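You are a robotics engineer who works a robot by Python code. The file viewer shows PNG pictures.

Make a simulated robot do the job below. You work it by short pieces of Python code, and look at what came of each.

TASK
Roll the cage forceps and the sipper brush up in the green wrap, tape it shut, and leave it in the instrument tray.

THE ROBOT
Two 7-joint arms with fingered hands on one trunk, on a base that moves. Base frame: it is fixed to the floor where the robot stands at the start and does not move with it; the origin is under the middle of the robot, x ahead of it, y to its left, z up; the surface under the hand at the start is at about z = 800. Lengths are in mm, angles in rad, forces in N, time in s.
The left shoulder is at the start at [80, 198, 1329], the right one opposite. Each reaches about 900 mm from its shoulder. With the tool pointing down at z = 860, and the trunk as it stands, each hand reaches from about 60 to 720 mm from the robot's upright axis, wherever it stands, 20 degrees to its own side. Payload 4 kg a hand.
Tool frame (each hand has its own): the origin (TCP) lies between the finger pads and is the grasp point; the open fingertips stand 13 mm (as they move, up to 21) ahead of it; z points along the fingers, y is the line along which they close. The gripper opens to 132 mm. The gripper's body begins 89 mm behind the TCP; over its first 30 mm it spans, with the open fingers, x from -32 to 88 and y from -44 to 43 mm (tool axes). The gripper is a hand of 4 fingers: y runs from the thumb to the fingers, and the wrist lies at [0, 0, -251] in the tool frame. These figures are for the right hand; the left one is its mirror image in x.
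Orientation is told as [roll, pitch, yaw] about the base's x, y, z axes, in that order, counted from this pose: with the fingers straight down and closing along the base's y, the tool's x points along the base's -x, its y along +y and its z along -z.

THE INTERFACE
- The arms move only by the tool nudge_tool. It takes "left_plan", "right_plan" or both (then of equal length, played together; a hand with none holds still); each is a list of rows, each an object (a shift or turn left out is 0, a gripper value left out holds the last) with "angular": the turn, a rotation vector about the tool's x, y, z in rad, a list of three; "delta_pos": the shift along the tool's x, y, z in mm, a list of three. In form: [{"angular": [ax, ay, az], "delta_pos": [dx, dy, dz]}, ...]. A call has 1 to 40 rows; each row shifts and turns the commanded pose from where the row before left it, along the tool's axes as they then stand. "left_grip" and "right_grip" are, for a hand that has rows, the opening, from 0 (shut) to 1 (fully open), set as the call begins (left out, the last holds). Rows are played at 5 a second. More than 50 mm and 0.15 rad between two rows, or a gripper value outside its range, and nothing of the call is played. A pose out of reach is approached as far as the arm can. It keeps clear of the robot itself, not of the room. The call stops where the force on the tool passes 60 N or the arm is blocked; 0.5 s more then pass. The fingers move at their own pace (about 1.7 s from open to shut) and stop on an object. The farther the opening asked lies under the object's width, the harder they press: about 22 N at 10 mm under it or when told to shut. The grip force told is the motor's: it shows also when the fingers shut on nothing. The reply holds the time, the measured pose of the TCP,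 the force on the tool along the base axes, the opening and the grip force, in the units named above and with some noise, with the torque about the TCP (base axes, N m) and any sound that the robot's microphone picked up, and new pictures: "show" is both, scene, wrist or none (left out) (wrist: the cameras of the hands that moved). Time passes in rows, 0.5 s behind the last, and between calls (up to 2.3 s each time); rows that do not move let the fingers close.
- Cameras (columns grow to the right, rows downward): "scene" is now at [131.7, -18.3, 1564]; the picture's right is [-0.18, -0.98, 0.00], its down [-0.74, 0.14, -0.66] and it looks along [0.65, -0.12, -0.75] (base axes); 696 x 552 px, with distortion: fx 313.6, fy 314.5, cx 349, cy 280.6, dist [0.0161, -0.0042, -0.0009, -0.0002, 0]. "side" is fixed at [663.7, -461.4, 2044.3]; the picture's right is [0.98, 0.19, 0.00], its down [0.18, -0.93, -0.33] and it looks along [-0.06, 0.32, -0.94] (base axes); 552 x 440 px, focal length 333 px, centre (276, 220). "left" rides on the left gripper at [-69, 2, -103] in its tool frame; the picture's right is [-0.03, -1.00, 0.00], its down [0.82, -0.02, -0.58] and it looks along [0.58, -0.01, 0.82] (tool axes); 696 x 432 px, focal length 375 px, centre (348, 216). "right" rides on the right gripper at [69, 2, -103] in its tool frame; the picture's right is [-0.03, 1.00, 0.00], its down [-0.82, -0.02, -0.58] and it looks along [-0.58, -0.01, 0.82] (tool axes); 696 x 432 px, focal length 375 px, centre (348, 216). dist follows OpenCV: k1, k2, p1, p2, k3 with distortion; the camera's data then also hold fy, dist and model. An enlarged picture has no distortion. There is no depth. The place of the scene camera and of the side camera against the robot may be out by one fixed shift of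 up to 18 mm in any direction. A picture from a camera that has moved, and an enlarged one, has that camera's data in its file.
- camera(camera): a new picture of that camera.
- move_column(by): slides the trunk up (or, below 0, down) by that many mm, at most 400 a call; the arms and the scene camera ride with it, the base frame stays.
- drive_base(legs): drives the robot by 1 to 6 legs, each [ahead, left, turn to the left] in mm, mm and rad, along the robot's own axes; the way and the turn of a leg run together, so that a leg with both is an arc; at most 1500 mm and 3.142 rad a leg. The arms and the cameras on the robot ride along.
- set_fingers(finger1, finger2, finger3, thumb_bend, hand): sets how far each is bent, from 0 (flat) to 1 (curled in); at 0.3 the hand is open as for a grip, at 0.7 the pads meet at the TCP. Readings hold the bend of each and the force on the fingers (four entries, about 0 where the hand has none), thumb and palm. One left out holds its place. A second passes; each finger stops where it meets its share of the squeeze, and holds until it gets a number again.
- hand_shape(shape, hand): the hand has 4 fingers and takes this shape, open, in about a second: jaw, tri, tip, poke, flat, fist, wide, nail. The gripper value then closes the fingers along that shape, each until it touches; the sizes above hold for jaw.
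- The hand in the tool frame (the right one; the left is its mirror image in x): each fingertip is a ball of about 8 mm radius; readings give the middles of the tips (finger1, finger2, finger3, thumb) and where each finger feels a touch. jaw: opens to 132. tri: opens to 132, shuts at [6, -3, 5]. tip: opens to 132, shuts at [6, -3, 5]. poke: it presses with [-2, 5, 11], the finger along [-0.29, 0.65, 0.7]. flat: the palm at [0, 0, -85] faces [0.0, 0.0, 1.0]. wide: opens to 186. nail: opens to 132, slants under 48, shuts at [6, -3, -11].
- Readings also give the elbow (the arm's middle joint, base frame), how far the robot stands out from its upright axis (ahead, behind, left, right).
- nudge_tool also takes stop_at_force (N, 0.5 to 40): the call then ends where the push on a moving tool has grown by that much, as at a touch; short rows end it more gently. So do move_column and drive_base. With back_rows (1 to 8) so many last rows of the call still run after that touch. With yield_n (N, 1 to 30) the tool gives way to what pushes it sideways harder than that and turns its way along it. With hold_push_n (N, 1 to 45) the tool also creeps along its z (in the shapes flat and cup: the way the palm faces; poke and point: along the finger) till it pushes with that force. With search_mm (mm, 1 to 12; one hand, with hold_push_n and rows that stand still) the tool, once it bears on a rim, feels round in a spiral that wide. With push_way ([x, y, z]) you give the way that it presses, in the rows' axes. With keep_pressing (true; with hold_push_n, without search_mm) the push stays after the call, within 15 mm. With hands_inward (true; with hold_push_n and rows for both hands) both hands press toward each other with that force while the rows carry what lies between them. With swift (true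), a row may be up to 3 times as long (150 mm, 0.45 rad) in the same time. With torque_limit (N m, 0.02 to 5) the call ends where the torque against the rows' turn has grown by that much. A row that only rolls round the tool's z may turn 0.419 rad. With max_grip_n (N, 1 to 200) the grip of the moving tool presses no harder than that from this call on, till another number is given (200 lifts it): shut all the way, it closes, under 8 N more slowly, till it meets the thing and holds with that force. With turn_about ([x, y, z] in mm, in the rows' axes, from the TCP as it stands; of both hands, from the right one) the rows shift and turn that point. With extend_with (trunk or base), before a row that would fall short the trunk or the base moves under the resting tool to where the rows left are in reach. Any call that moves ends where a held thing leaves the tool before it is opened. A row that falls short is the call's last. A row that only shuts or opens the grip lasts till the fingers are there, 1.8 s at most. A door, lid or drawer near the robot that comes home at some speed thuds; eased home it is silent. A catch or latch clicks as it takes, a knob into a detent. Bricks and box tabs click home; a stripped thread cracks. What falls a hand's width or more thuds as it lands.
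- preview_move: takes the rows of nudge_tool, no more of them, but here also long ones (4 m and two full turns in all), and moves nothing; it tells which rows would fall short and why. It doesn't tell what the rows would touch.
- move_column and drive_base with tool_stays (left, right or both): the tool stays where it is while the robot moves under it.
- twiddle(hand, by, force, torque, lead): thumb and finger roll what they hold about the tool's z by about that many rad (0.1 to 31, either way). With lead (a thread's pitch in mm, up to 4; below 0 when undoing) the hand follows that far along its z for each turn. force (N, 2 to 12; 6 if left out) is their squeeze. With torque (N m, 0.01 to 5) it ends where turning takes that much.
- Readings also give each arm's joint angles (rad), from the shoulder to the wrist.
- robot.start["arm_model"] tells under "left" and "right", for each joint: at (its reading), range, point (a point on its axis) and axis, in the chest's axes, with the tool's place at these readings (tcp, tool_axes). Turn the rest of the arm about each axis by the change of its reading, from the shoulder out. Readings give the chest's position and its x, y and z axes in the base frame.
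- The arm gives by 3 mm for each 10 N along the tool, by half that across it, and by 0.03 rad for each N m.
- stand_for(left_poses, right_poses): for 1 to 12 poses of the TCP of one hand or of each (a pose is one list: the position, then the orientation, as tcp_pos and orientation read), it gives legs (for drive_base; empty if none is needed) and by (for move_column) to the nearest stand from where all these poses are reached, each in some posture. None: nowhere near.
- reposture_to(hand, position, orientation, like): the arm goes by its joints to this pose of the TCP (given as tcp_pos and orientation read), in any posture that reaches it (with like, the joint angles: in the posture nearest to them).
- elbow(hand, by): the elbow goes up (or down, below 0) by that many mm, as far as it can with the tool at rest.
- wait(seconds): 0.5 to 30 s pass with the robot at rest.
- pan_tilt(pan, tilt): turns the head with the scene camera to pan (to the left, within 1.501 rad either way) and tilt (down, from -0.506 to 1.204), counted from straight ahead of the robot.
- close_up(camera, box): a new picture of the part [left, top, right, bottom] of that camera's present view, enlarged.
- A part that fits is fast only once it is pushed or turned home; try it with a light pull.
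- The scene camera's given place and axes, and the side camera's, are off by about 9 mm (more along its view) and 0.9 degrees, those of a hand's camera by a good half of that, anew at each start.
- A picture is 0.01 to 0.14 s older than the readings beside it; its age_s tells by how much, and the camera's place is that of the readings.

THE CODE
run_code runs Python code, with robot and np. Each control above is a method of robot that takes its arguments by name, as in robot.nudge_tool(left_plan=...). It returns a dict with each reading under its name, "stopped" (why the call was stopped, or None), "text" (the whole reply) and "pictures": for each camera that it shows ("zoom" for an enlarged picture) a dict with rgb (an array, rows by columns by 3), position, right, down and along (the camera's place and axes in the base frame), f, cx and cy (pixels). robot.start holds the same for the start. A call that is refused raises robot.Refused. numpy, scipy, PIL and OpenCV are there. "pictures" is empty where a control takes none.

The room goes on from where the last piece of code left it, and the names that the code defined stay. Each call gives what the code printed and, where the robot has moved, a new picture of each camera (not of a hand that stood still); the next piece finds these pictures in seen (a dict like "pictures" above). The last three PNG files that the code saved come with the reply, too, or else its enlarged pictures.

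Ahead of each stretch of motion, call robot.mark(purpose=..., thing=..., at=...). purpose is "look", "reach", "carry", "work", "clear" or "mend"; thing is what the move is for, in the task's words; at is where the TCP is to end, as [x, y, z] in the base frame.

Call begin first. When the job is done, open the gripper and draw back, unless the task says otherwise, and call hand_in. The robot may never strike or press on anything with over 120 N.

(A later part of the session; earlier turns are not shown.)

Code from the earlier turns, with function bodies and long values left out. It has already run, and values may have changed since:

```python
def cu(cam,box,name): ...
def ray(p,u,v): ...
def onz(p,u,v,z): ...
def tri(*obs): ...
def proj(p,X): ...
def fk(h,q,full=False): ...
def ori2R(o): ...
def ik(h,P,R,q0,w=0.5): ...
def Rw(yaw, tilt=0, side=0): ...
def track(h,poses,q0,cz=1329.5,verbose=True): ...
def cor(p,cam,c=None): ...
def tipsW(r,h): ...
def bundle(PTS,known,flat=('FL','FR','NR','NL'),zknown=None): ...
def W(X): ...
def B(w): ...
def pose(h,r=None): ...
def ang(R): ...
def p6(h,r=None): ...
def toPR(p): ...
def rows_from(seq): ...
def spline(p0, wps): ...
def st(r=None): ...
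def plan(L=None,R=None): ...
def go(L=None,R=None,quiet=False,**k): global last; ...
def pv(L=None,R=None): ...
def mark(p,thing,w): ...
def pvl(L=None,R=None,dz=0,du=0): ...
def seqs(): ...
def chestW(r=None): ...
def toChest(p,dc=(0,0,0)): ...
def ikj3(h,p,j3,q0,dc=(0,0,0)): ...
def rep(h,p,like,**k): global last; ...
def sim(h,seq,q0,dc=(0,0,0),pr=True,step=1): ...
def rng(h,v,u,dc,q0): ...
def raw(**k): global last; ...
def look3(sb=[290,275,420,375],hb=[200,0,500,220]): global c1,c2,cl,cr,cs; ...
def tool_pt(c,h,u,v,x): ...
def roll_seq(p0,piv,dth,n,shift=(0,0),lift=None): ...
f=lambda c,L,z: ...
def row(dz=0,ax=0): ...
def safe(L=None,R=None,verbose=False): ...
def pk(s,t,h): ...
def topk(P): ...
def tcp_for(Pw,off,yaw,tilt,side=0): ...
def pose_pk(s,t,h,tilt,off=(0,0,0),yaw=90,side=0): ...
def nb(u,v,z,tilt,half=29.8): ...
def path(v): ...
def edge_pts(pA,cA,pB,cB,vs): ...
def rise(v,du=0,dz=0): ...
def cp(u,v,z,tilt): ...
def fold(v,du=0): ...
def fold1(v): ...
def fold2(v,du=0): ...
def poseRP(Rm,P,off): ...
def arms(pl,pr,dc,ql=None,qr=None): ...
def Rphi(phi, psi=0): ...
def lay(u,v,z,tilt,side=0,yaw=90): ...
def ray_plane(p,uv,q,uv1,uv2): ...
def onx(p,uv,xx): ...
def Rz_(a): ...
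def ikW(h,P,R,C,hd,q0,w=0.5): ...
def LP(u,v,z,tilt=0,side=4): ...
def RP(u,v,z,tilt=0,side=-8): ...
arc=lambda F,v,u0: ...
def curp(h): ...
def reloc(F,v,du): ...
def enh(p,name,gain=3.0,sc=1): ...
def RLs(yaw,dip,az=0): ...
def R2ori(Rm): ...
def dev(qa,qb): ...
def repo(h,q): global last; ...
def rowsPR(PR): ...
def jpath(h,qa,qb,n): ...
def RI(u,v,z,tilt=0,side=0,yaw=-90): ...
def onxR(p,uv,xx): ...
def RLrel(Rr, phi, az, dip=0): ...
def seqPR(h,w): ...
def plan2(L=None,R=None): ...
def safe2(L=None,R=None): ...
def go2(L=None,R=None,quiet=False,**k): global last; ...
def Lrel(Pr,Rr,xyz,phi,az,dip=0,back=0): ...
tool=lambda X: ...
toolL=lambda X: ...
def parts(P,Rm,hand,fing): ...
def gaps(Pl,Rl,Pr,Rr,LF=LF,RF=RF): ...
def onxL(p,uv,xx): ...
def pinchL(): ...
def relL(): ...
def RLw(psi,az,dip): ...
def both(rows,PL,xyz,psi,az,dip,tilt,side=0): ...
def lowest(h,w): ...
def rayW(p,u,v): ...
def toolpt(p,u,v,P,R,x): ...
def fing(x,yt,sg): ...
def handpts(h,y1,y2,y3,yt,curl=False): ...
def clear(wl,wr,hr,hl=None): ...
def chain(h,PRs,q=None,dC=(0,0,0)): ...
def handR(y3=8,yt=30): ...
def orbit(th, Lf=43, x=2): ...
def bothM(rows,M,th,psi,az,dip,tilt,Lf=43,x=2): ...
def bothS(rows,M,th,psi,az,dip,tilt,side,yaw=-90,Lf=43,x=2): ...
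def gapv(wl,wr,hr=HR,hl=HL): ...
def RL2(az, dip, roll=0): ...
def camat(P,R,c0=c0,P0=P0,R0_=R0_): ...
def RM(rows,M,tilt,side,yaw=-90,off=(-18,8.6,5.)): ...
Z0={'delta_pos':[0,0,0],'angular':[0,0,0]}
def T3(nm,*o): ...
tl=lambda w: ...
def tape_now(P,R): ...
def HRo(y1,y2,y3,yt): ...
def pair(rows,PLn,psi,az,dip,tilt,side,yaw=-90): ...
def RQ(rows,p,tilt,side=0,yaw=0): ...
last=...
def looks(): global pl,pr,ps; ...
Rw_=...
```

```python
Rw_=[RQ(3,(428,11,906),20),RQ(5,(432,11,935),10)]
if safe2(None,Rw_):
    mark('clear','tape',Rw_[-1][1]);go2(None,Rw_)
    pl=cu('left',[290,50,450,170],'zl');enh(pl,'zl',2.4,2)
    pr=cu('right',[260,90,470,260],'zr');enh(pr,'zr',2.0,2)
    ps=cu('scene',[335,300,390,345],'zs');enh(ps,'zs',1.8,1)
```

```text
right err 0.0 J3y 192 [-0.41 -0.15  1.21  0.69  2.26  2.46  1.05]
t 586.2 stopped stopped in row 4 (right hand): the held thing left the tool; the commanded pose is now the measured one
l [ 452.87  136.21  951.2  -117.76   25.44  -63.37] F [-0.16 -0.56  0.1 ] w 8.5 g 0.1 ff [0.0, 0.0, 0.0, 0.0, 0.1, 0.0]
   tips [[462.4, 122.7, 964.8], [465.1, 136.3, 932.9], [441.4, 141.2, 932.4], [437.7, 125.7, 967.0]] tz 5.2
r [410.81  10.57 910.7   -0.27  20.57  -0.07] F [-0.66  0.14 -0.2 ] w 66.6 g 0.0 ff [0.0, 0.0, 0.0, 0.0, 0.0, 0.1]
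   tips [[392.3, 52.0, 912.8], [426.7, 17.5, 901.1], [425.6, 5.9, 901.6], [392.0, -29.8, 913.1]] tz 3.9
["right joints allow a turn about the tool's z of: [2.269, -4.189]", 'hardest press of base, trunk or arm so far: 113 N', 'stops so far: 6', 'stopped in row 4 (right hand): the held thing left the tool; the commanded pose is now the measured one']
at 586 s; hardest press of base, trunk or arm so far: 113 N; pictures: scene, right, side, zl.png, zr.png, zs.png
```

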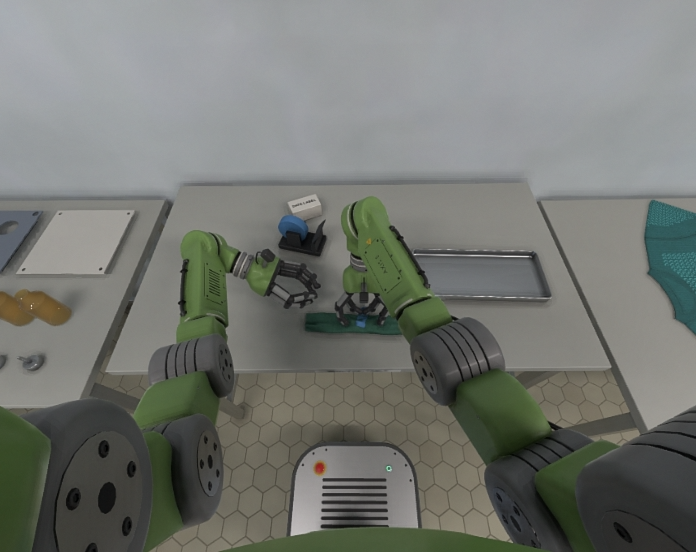

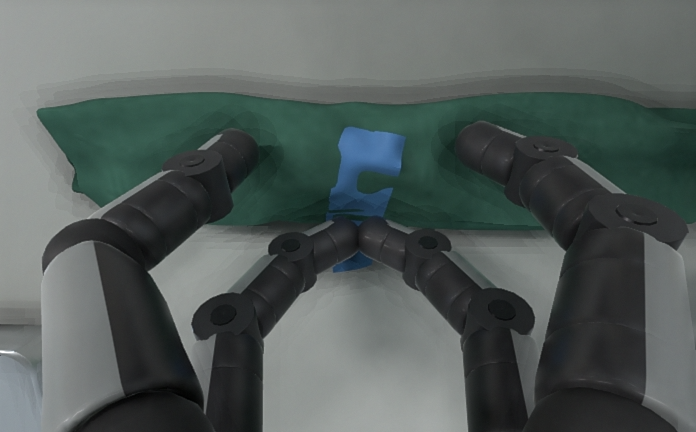

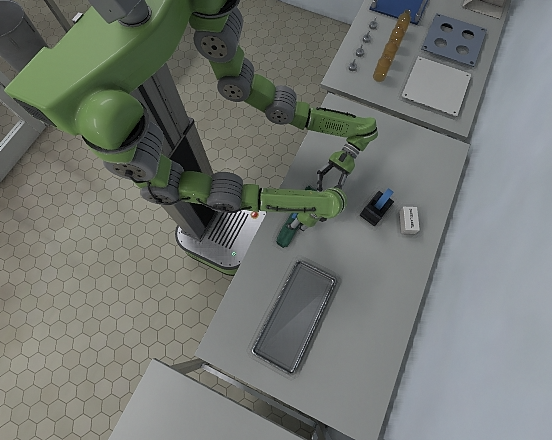

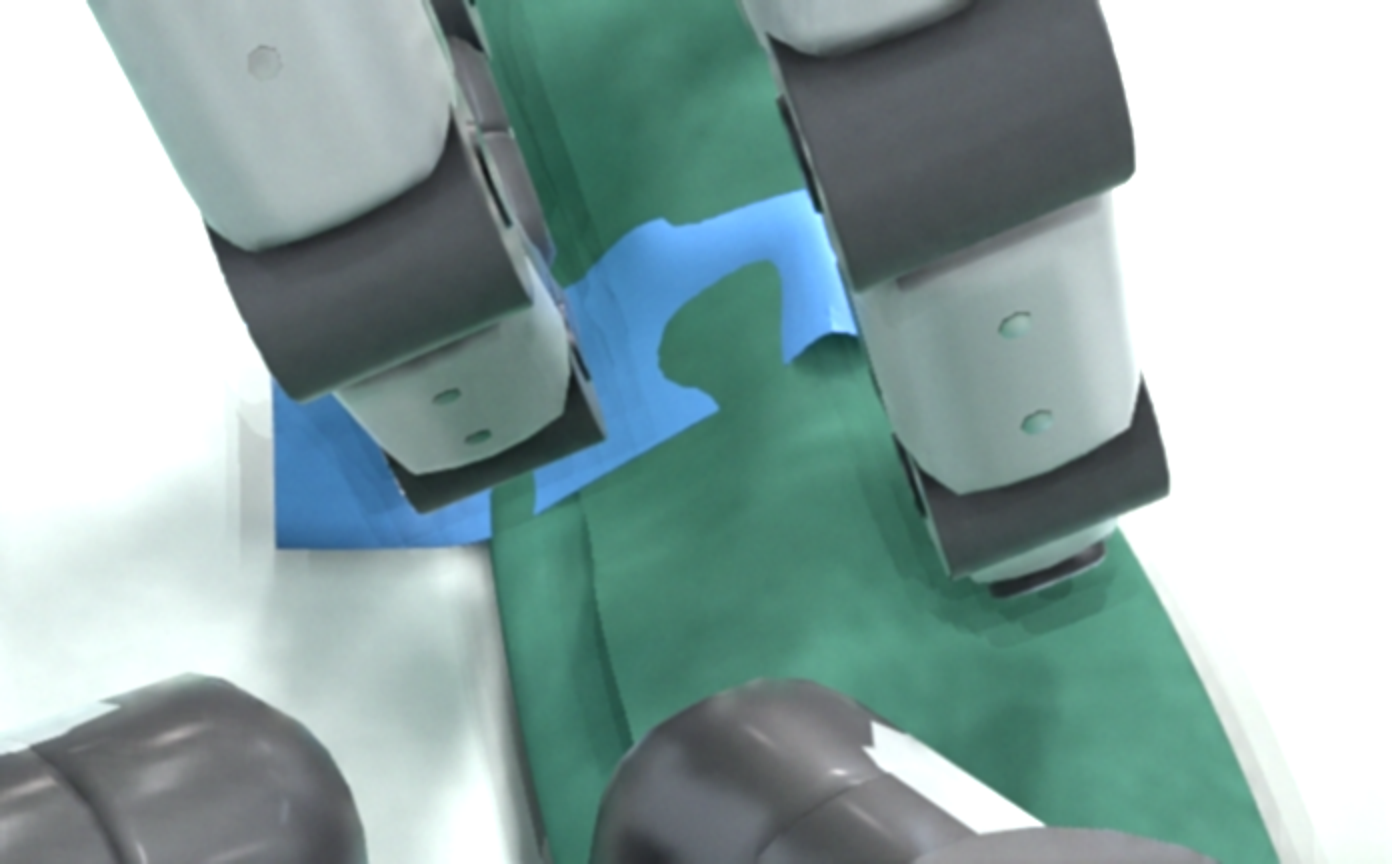

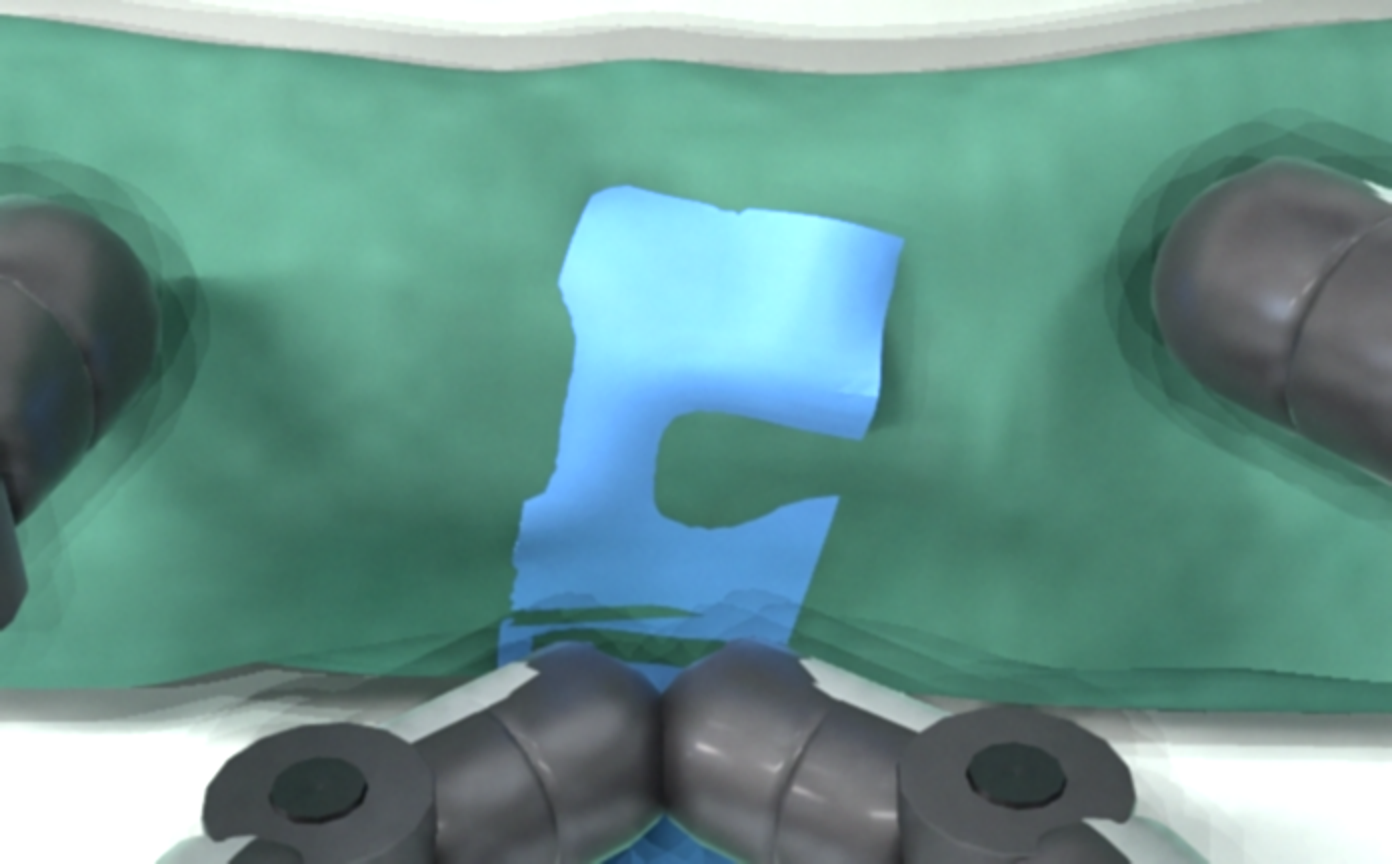

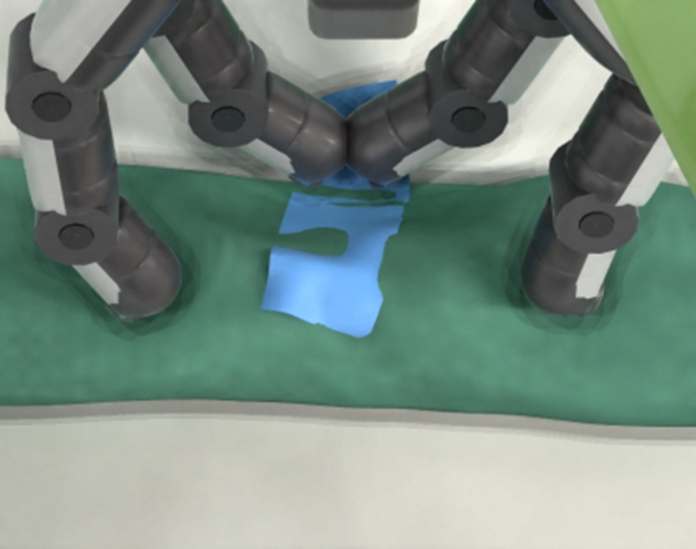

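```python
Rw_=[RQ(3,(424,11,914),15),RQ(4,(403,14,914),6),RQ(3,(401,14,905),5)]
def looks():
    global pl,pr,ps
    pl=cu('left',[290,50,450,170],'zl');enh(pl,'zl',2.4,2)
    pr=cu('right',[240,130,480,320],'zr');enh(pr,'zr',2.0,2)
    ps=cu('side',[275,192,325,232],'zs');enh(ps,'zs',1.8,1)
if safe2(None,Rw_):
    mark('work','tape',Rw_[-1][1]);go2(None,Rw_,stop_at_force=4)
    looks()
```

```text
right err 0.0 J3y 193 [-0.47 -0.34  1.16  0.93  2.33  2.31  1.2 ]
t 589.0 stopped None
l [ 452.51  136.01  951.5  -117.76   25.44  -63.37] F [-0.31 -0.39  0.1 ] w 8.5 g 0.1 ff [0.1, 0.0, 0.0, 0.0, 0.0, 0.0]
   tips [[462.1, 122.5, 965.1], [464.7, 136.1, 933.2], [441.0, 141.0, 932.7], [437.3, 125.5, 967.3]] tz 5.2
r [383.37  13.93 911.8    0.29   5.1    0.26] F [ 0.97  0.25 -0.4 ] w 66.6 g 0.1 ff [0.0, 0.1, 0.0, 0.1, 0.0, 0.1]
   tips [[364.6, 55.3, 909.2], [401.2, 21.0, 906.8], [400.1, 9.4, 907.0], [364.9, -26.5, 908.8]] tz 3.9
["right joints allow a turn about the tool's z of: [2.094, -4.363]", 'hardest press of base, trunk or arm so far: 113 N', 'stops so far: 6']
at 589 s; hardest press of base, trunk or arm so far: 113 N; pictures: scene, right, side, zl.png, zr.png, zs.png
```

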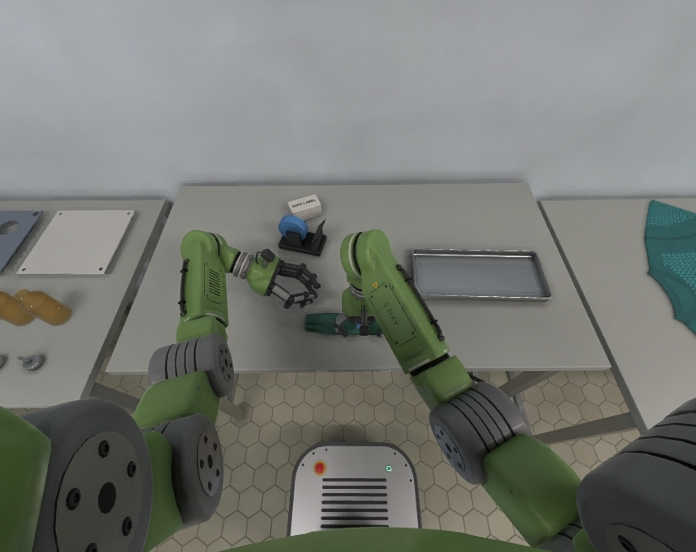

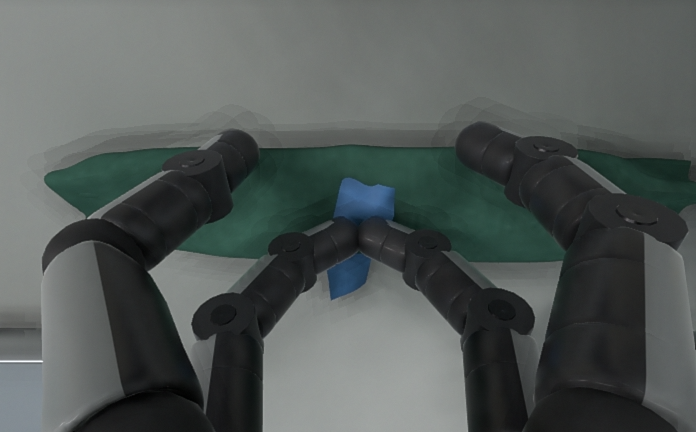

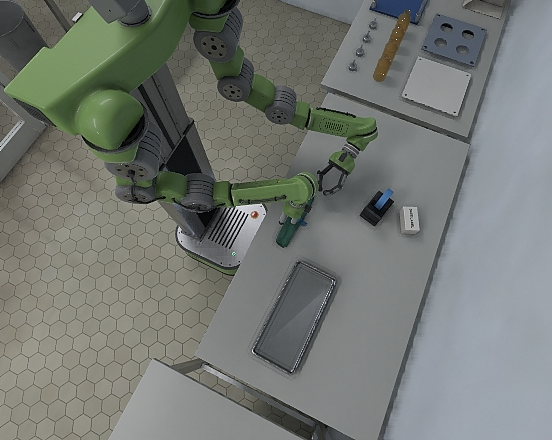

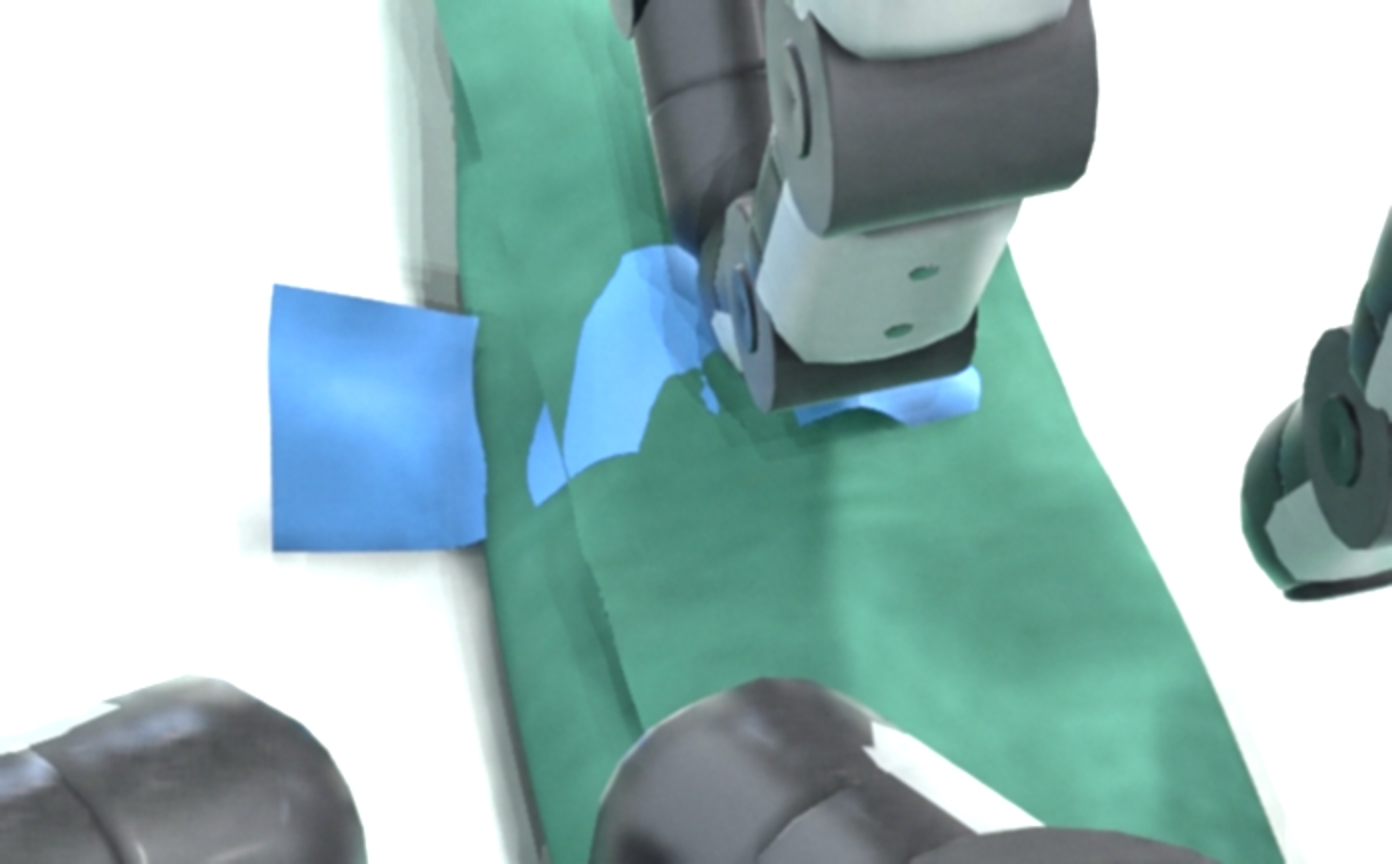

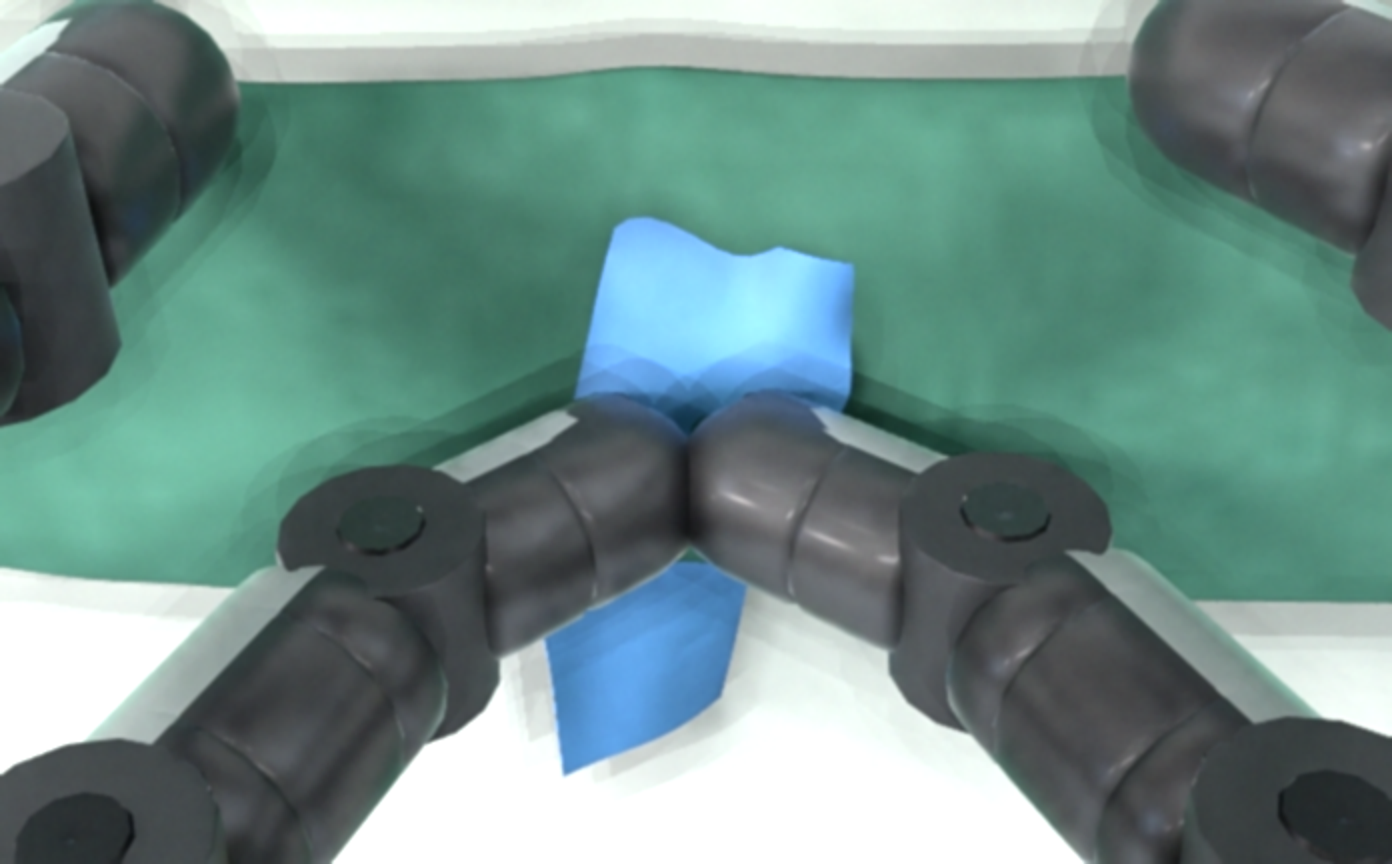

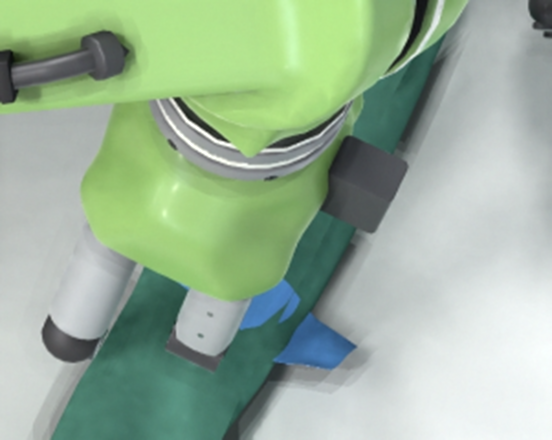

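```python
pl0=pl
Rw_=[RQ(2,(400,14,903),5),RQ(7,(387,14,903),5)]
if safe2(None,Rw_):
    mark('work','tape',Rw_[-1][1]);go2(None,Rw_,stop_at_force=5)
    looks()
```

```text
right err 0.0 J3y 221 [-0.49 -0.38  1.16  0.98  2.33  2.32  1.22]
t 591.4 stopped None
l [ 452.6   136.04  951.4  -117.76   25.44  -63.37] F [-0.97  0.16  0.9 ] w 8.5 g 0.0 ff [0.1, 0.0, 0.0, 0.1, 0.1, 0.1]
   tips [[462.2, 122.6, 965.0], [464.8, 136.1, 933.1], [441.1, 141.0, 932.6], [437.4, 125.6, 967.2]] tz 5.2
r [370.3   15.68 911.2   -0.23   5.21  -0.15] F [ 0.64 -0.45  0.5 ] w 66.6 g 0.0 ff [0.0, 0.0, 0.0, 0.1, 0.0, 0.1]
   tips [[351.8, 57.1, 908.3], [388.1, 22.6, 906.1], [387.0, 11.0, 906.4], [351.5, -24.7, 908.6]] tz 3.9
["right joints allow a turn about the tool's z of: [2.094, -4.363]", 'hardest press of base, trunk or arm so far: 113 N', 'stops so far: 6']
at 591 s; hardest press of base, trunk or arm so far: 113 N; pictures: scene, right, side, zl.png, zr.png, zs.png
```

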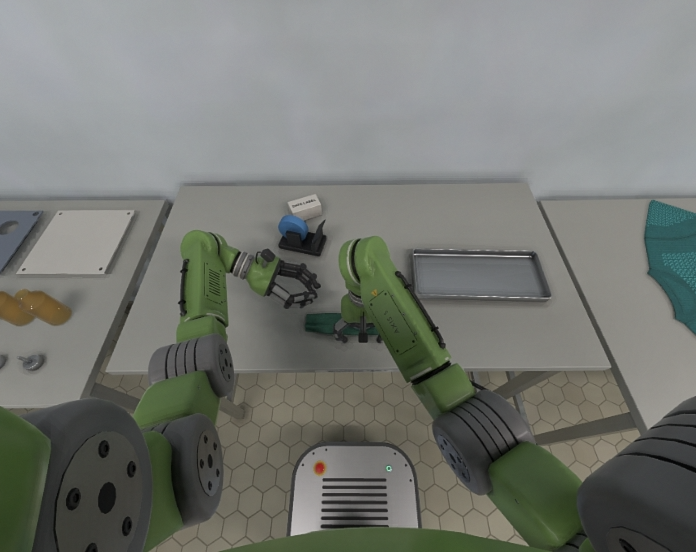

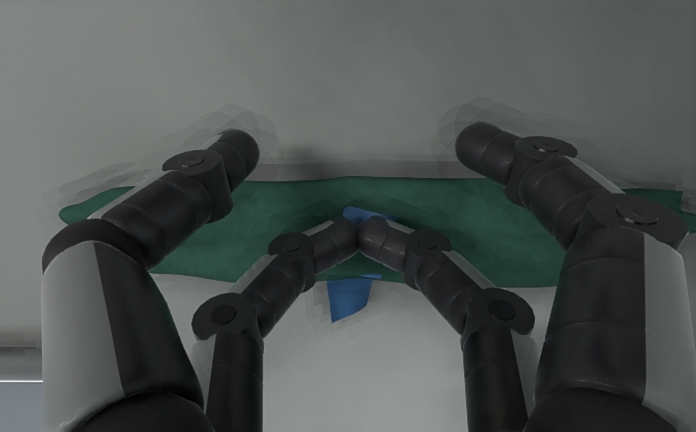

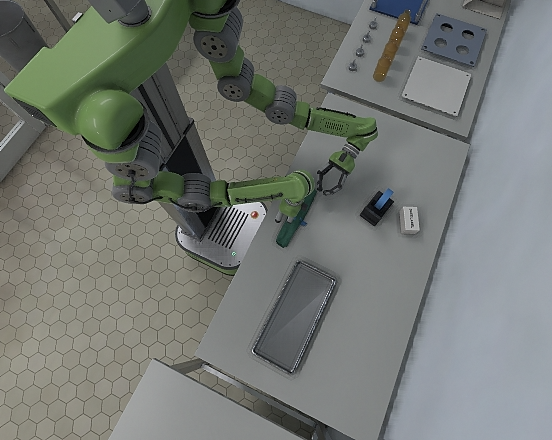

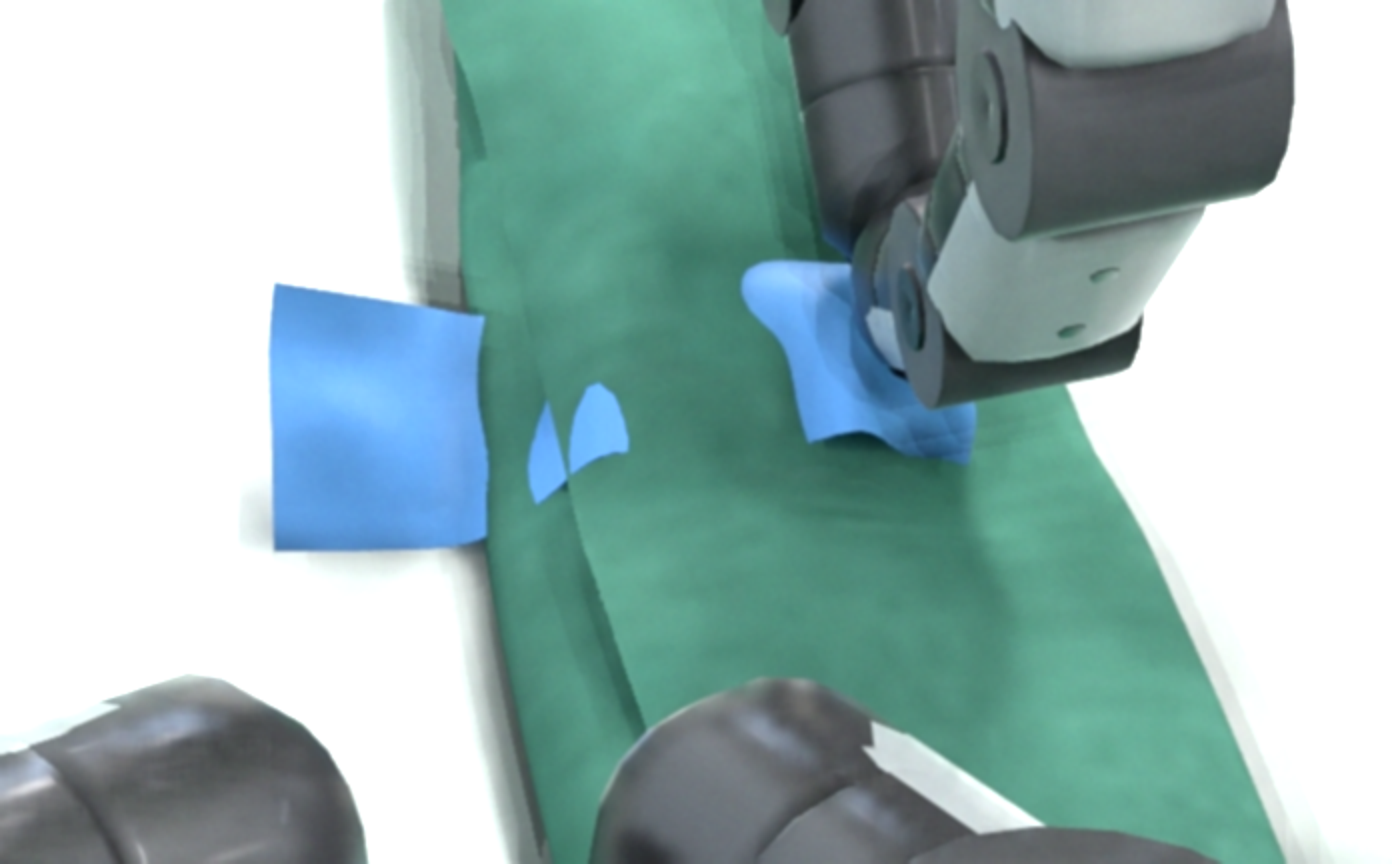

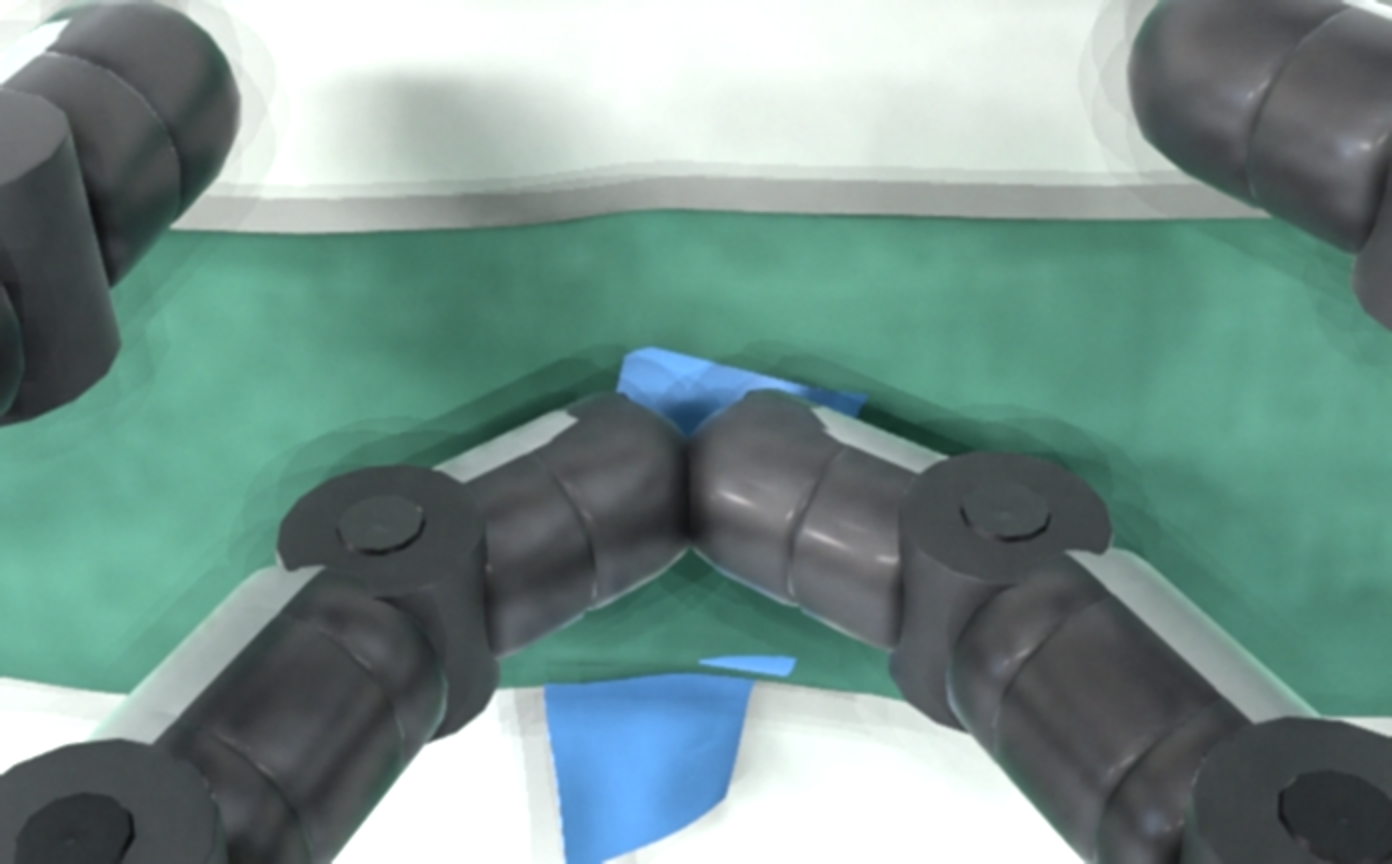

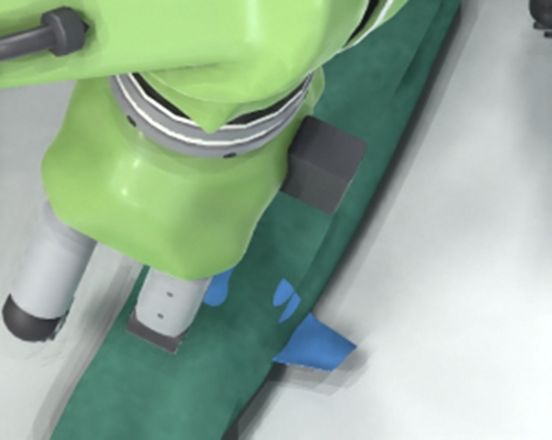

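```python
ps=cu('side',[292,212,314,230],'zs');enh(ps,'zs',1.8,2)
pr=cu('right',[300,255,420,335],'zr');enh(pr,'zr',2.4,2)
pl=cu('left',[310,80,400,136],'zl');enh(pl,'zl',2.8,2)
cs=cor(ps,'side');cr=cor(pr,'right');cl=cor(pl,'left')
```

```text
at 591 s; hardest press of base, trunk or arm so far: 113 N; pictures: zs.png, zr.png, zl.png
```

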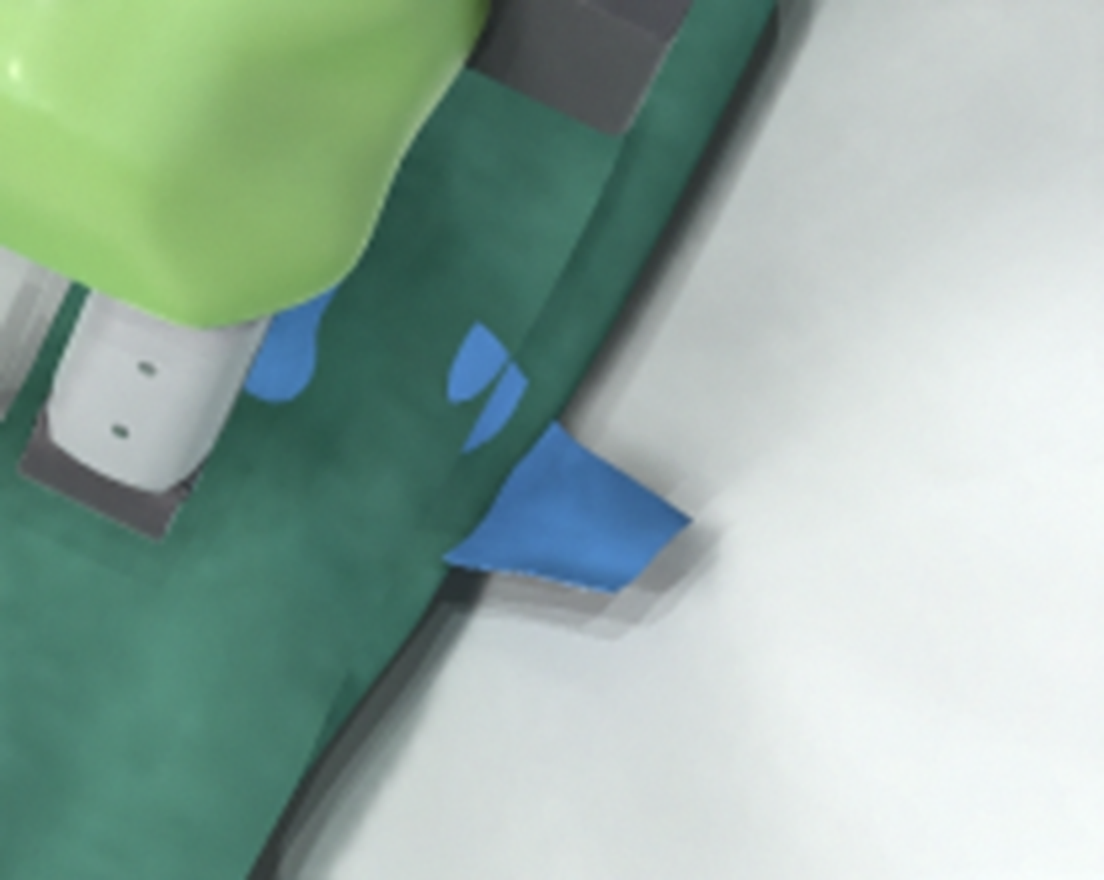

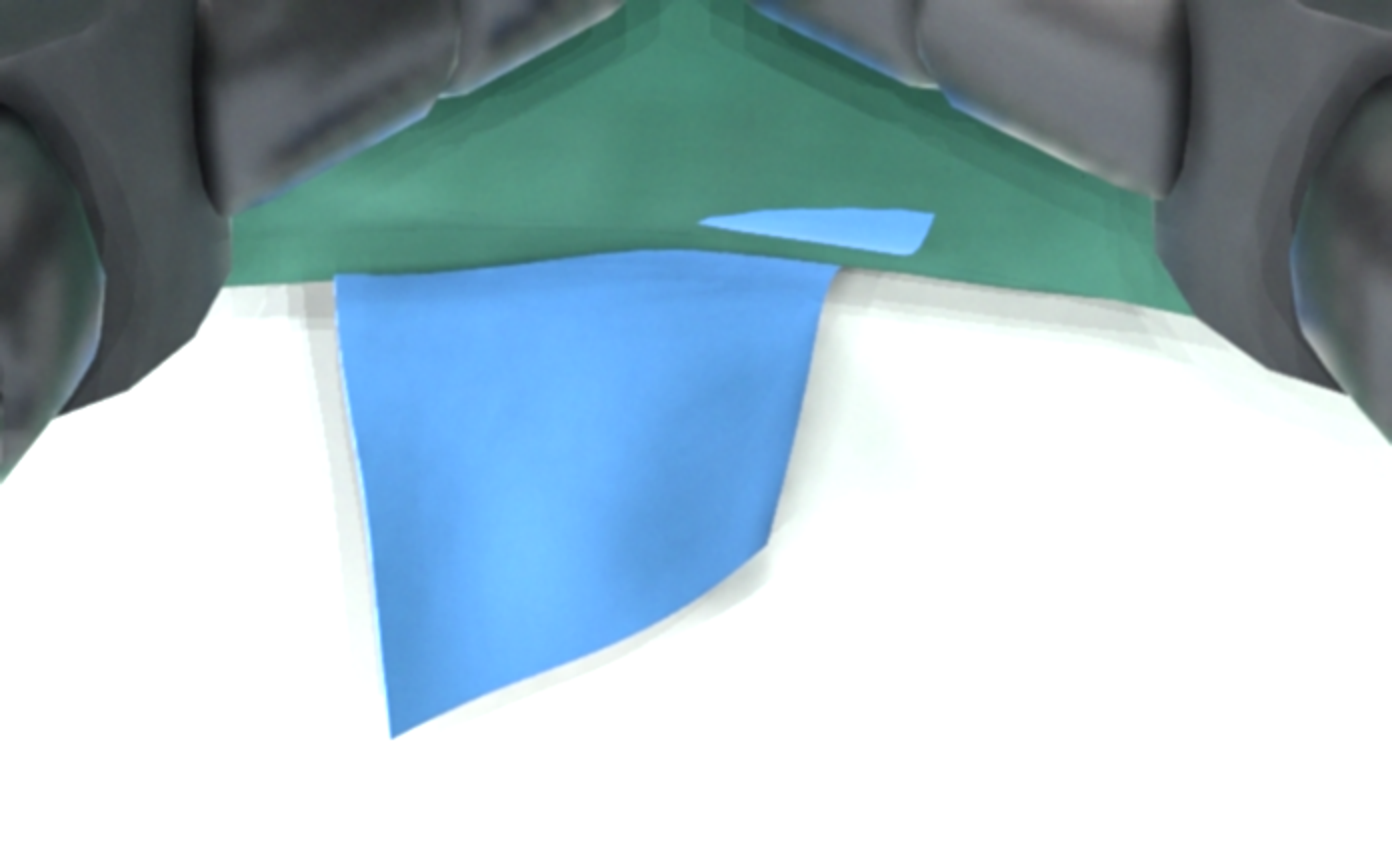

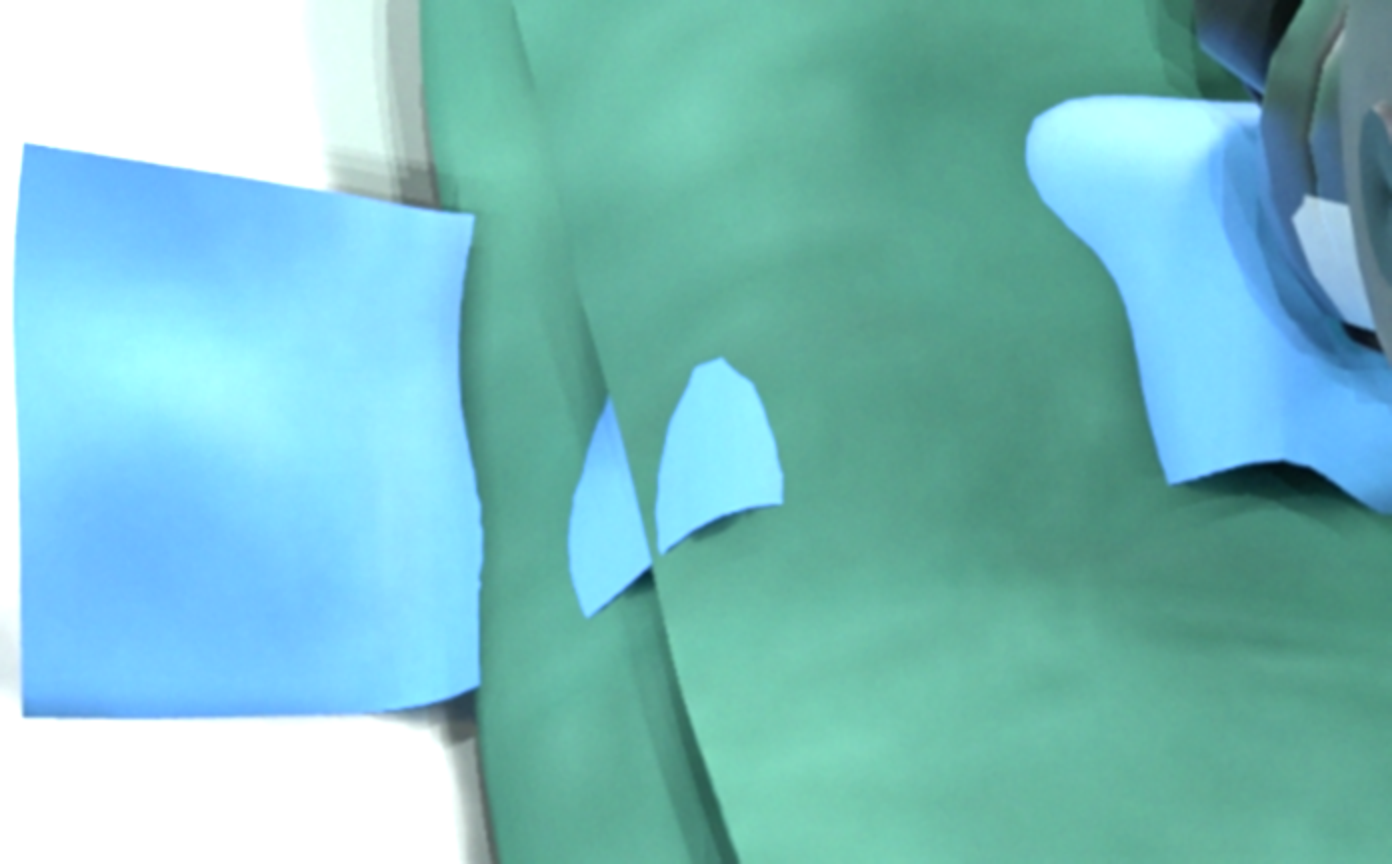

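```python
T3('tail +v',(cl,23,716),(cr,768,544),(cs,692,520));T3('tail +v LR',(cl,23,716),(cr,768,544))
T3('tail -v',(cl,24,144),(cr,392,738),(cs,615,592));T3('tail -v LR',(cl,24,144),(cr,392,738))
T3('root -v',(cl,473,214),(cr,336,275),(cs,443,557))
T3('root +v',(cl,478,686),(cs,555,422))
T3('seam +v',(cl,655,560),(cs,511,360))
T3('shoulder +v',(cl,588,617),(cs,528,382))
T3('flap +v',(cl,782,503),(cs,479,323));T3('flap +v',(cl,782,503),(cr,935,213))
```

```text
tail +v [447.   18.7 880.9] [1.6, 1.9, 0.5] tool [-67.8  14.5  30.2]
tail +v LR [447.2  18.2 880.4] [1.7, 1.7] tool [-67.9  14.1  30.7]
tail -v [443.4   1.4 896.3] [1.7, 1.9, 0.7] tool [-66.2  -2.8  14.5]
tail -v LR [443.4   0.9 895.8] [1.7, 1.7] tool [-66.1  -3.3  14.9]
root -v [423.5  -0.3 887.9] [1.5, 1.9, 0.6] tool [-45.3  -4.5  20.3]
root +v [427.4  23.1 881.6] [0.3, 0.3] tool [-48.5  19.   26.9]
seam +v [420.4  25.1 889.6] [0.3, 0.3] tool [-42.6  21.   18.1]
shoulder +v [423.   24.6 886.4] [0.3, 0.3] tool [-44.7  20.5  21.7]
flap +v [415.5  26.4 893.2] [0.3, 0.3] tool [-38.2  22.3  14. ]
flap +v [416.   25.  893.4] [1.5, 1.5] tool [-38.6  20.9  13.8]
at 591 s; hardest press of base, trunk or arm so far: 113 N; pictures: none, as the robot has not moved
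```

```python
Rw_=[RQ(2,(390,14,913),5),RQ(4,(417,13,912),7),RQ(3,(420,12.5,901),7)]
if safe2(None,Rw_):
    mark('mend','tape',RQ(1,(403,12.5,901),7)[1]);go2(None,Rw_,quiet=True);st()
    Pr,Rr=pose('right');dv=Rr.T@np.array([-1.5,0,0.])
    raw(right_plan=[Z0]*3+[{'delta_pos':[float(dv[0]),float(dv[1]),0.0],'angular':[0,0,0]}]*11,hold_push_n=1.5)
    looks()
```

```text
right err 0.0 J3y 212 [-0.44 -0.21  1.09  0.84  2.34  2.32  1.17]
t 593.6 stopped None
l [ 452.7   136.06  951.3  -117.76   25.44  -63.37] F [-0.56 -0.25  0.2 ] w 8.5 g 0.1 ff [0.0, 0.0, 0.0, 0.1, 0.1, 0.0]
   tips [[462.3, 122.6, 964.9], [464.9, 136.1, 933.0], [441.2, 141.0, 932.5], [437.5, 125.6, 967.1]] tz 5.2
r [402.69  10.41 907.5    0.11   7.05   0.1 ] F [-0.05 -0.22 -0.5 ] w 66.6 g 0.1 ff [0.0, 0.0, 0.0, 0.0, 0.0, 0.0]
   tips [[383.9, 51.8, 905.4], [420.3, 17.4, 901.9], [419.3, 5.8, 902.1], [384.1, -30.0, 905.3]] tz 3.9
["right joints allow a turn about the tool's z of: [2.094, -4.363]", 'hardest press of base, trunk or arm so far: 113 N', 'stops so far: 6']
t 596.8 stopped None
l [ 452.6   136.04  951.3  -117.76   25.44  -63.37] F [-0.24 -0.27  0.8 ] w 8.5 g 0.0 ff [0.0, 0.0, 0.1, 0.0, 0.1, 0.1]
   tips [[462.2, 122.6, 964.9], [464.8, 136.1, 933.0], [441.1, 141.0, 932.5], [437.4, 125.6, 967.1]] tz 5.2
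r [385.66  10.7  906.5    0.11   6.82   0.04] F [1.83 0.89 1.8 ] w 66.6 g 0.0 ff [0.0, 0.1, 0.0, 0.0, 0.0, 0.1]
   tips [[366.9, 52.1, 904.2], [402.7, 17.0, 900.9], [402.3, 6.1, 901.2], [367.0, -29.7, 904.3]] tz 3.9
["right joints allow a turn about the tool's z of: [2.094, -4.363]", 'hardest press of base, trunk or arm so far: 113 N', 'stops so far: 6']
at 597 s; hardest press of base, trunk or arm so far: 113 N; pictures: scene, right, side, zl.png, zr.png, zs.png
```

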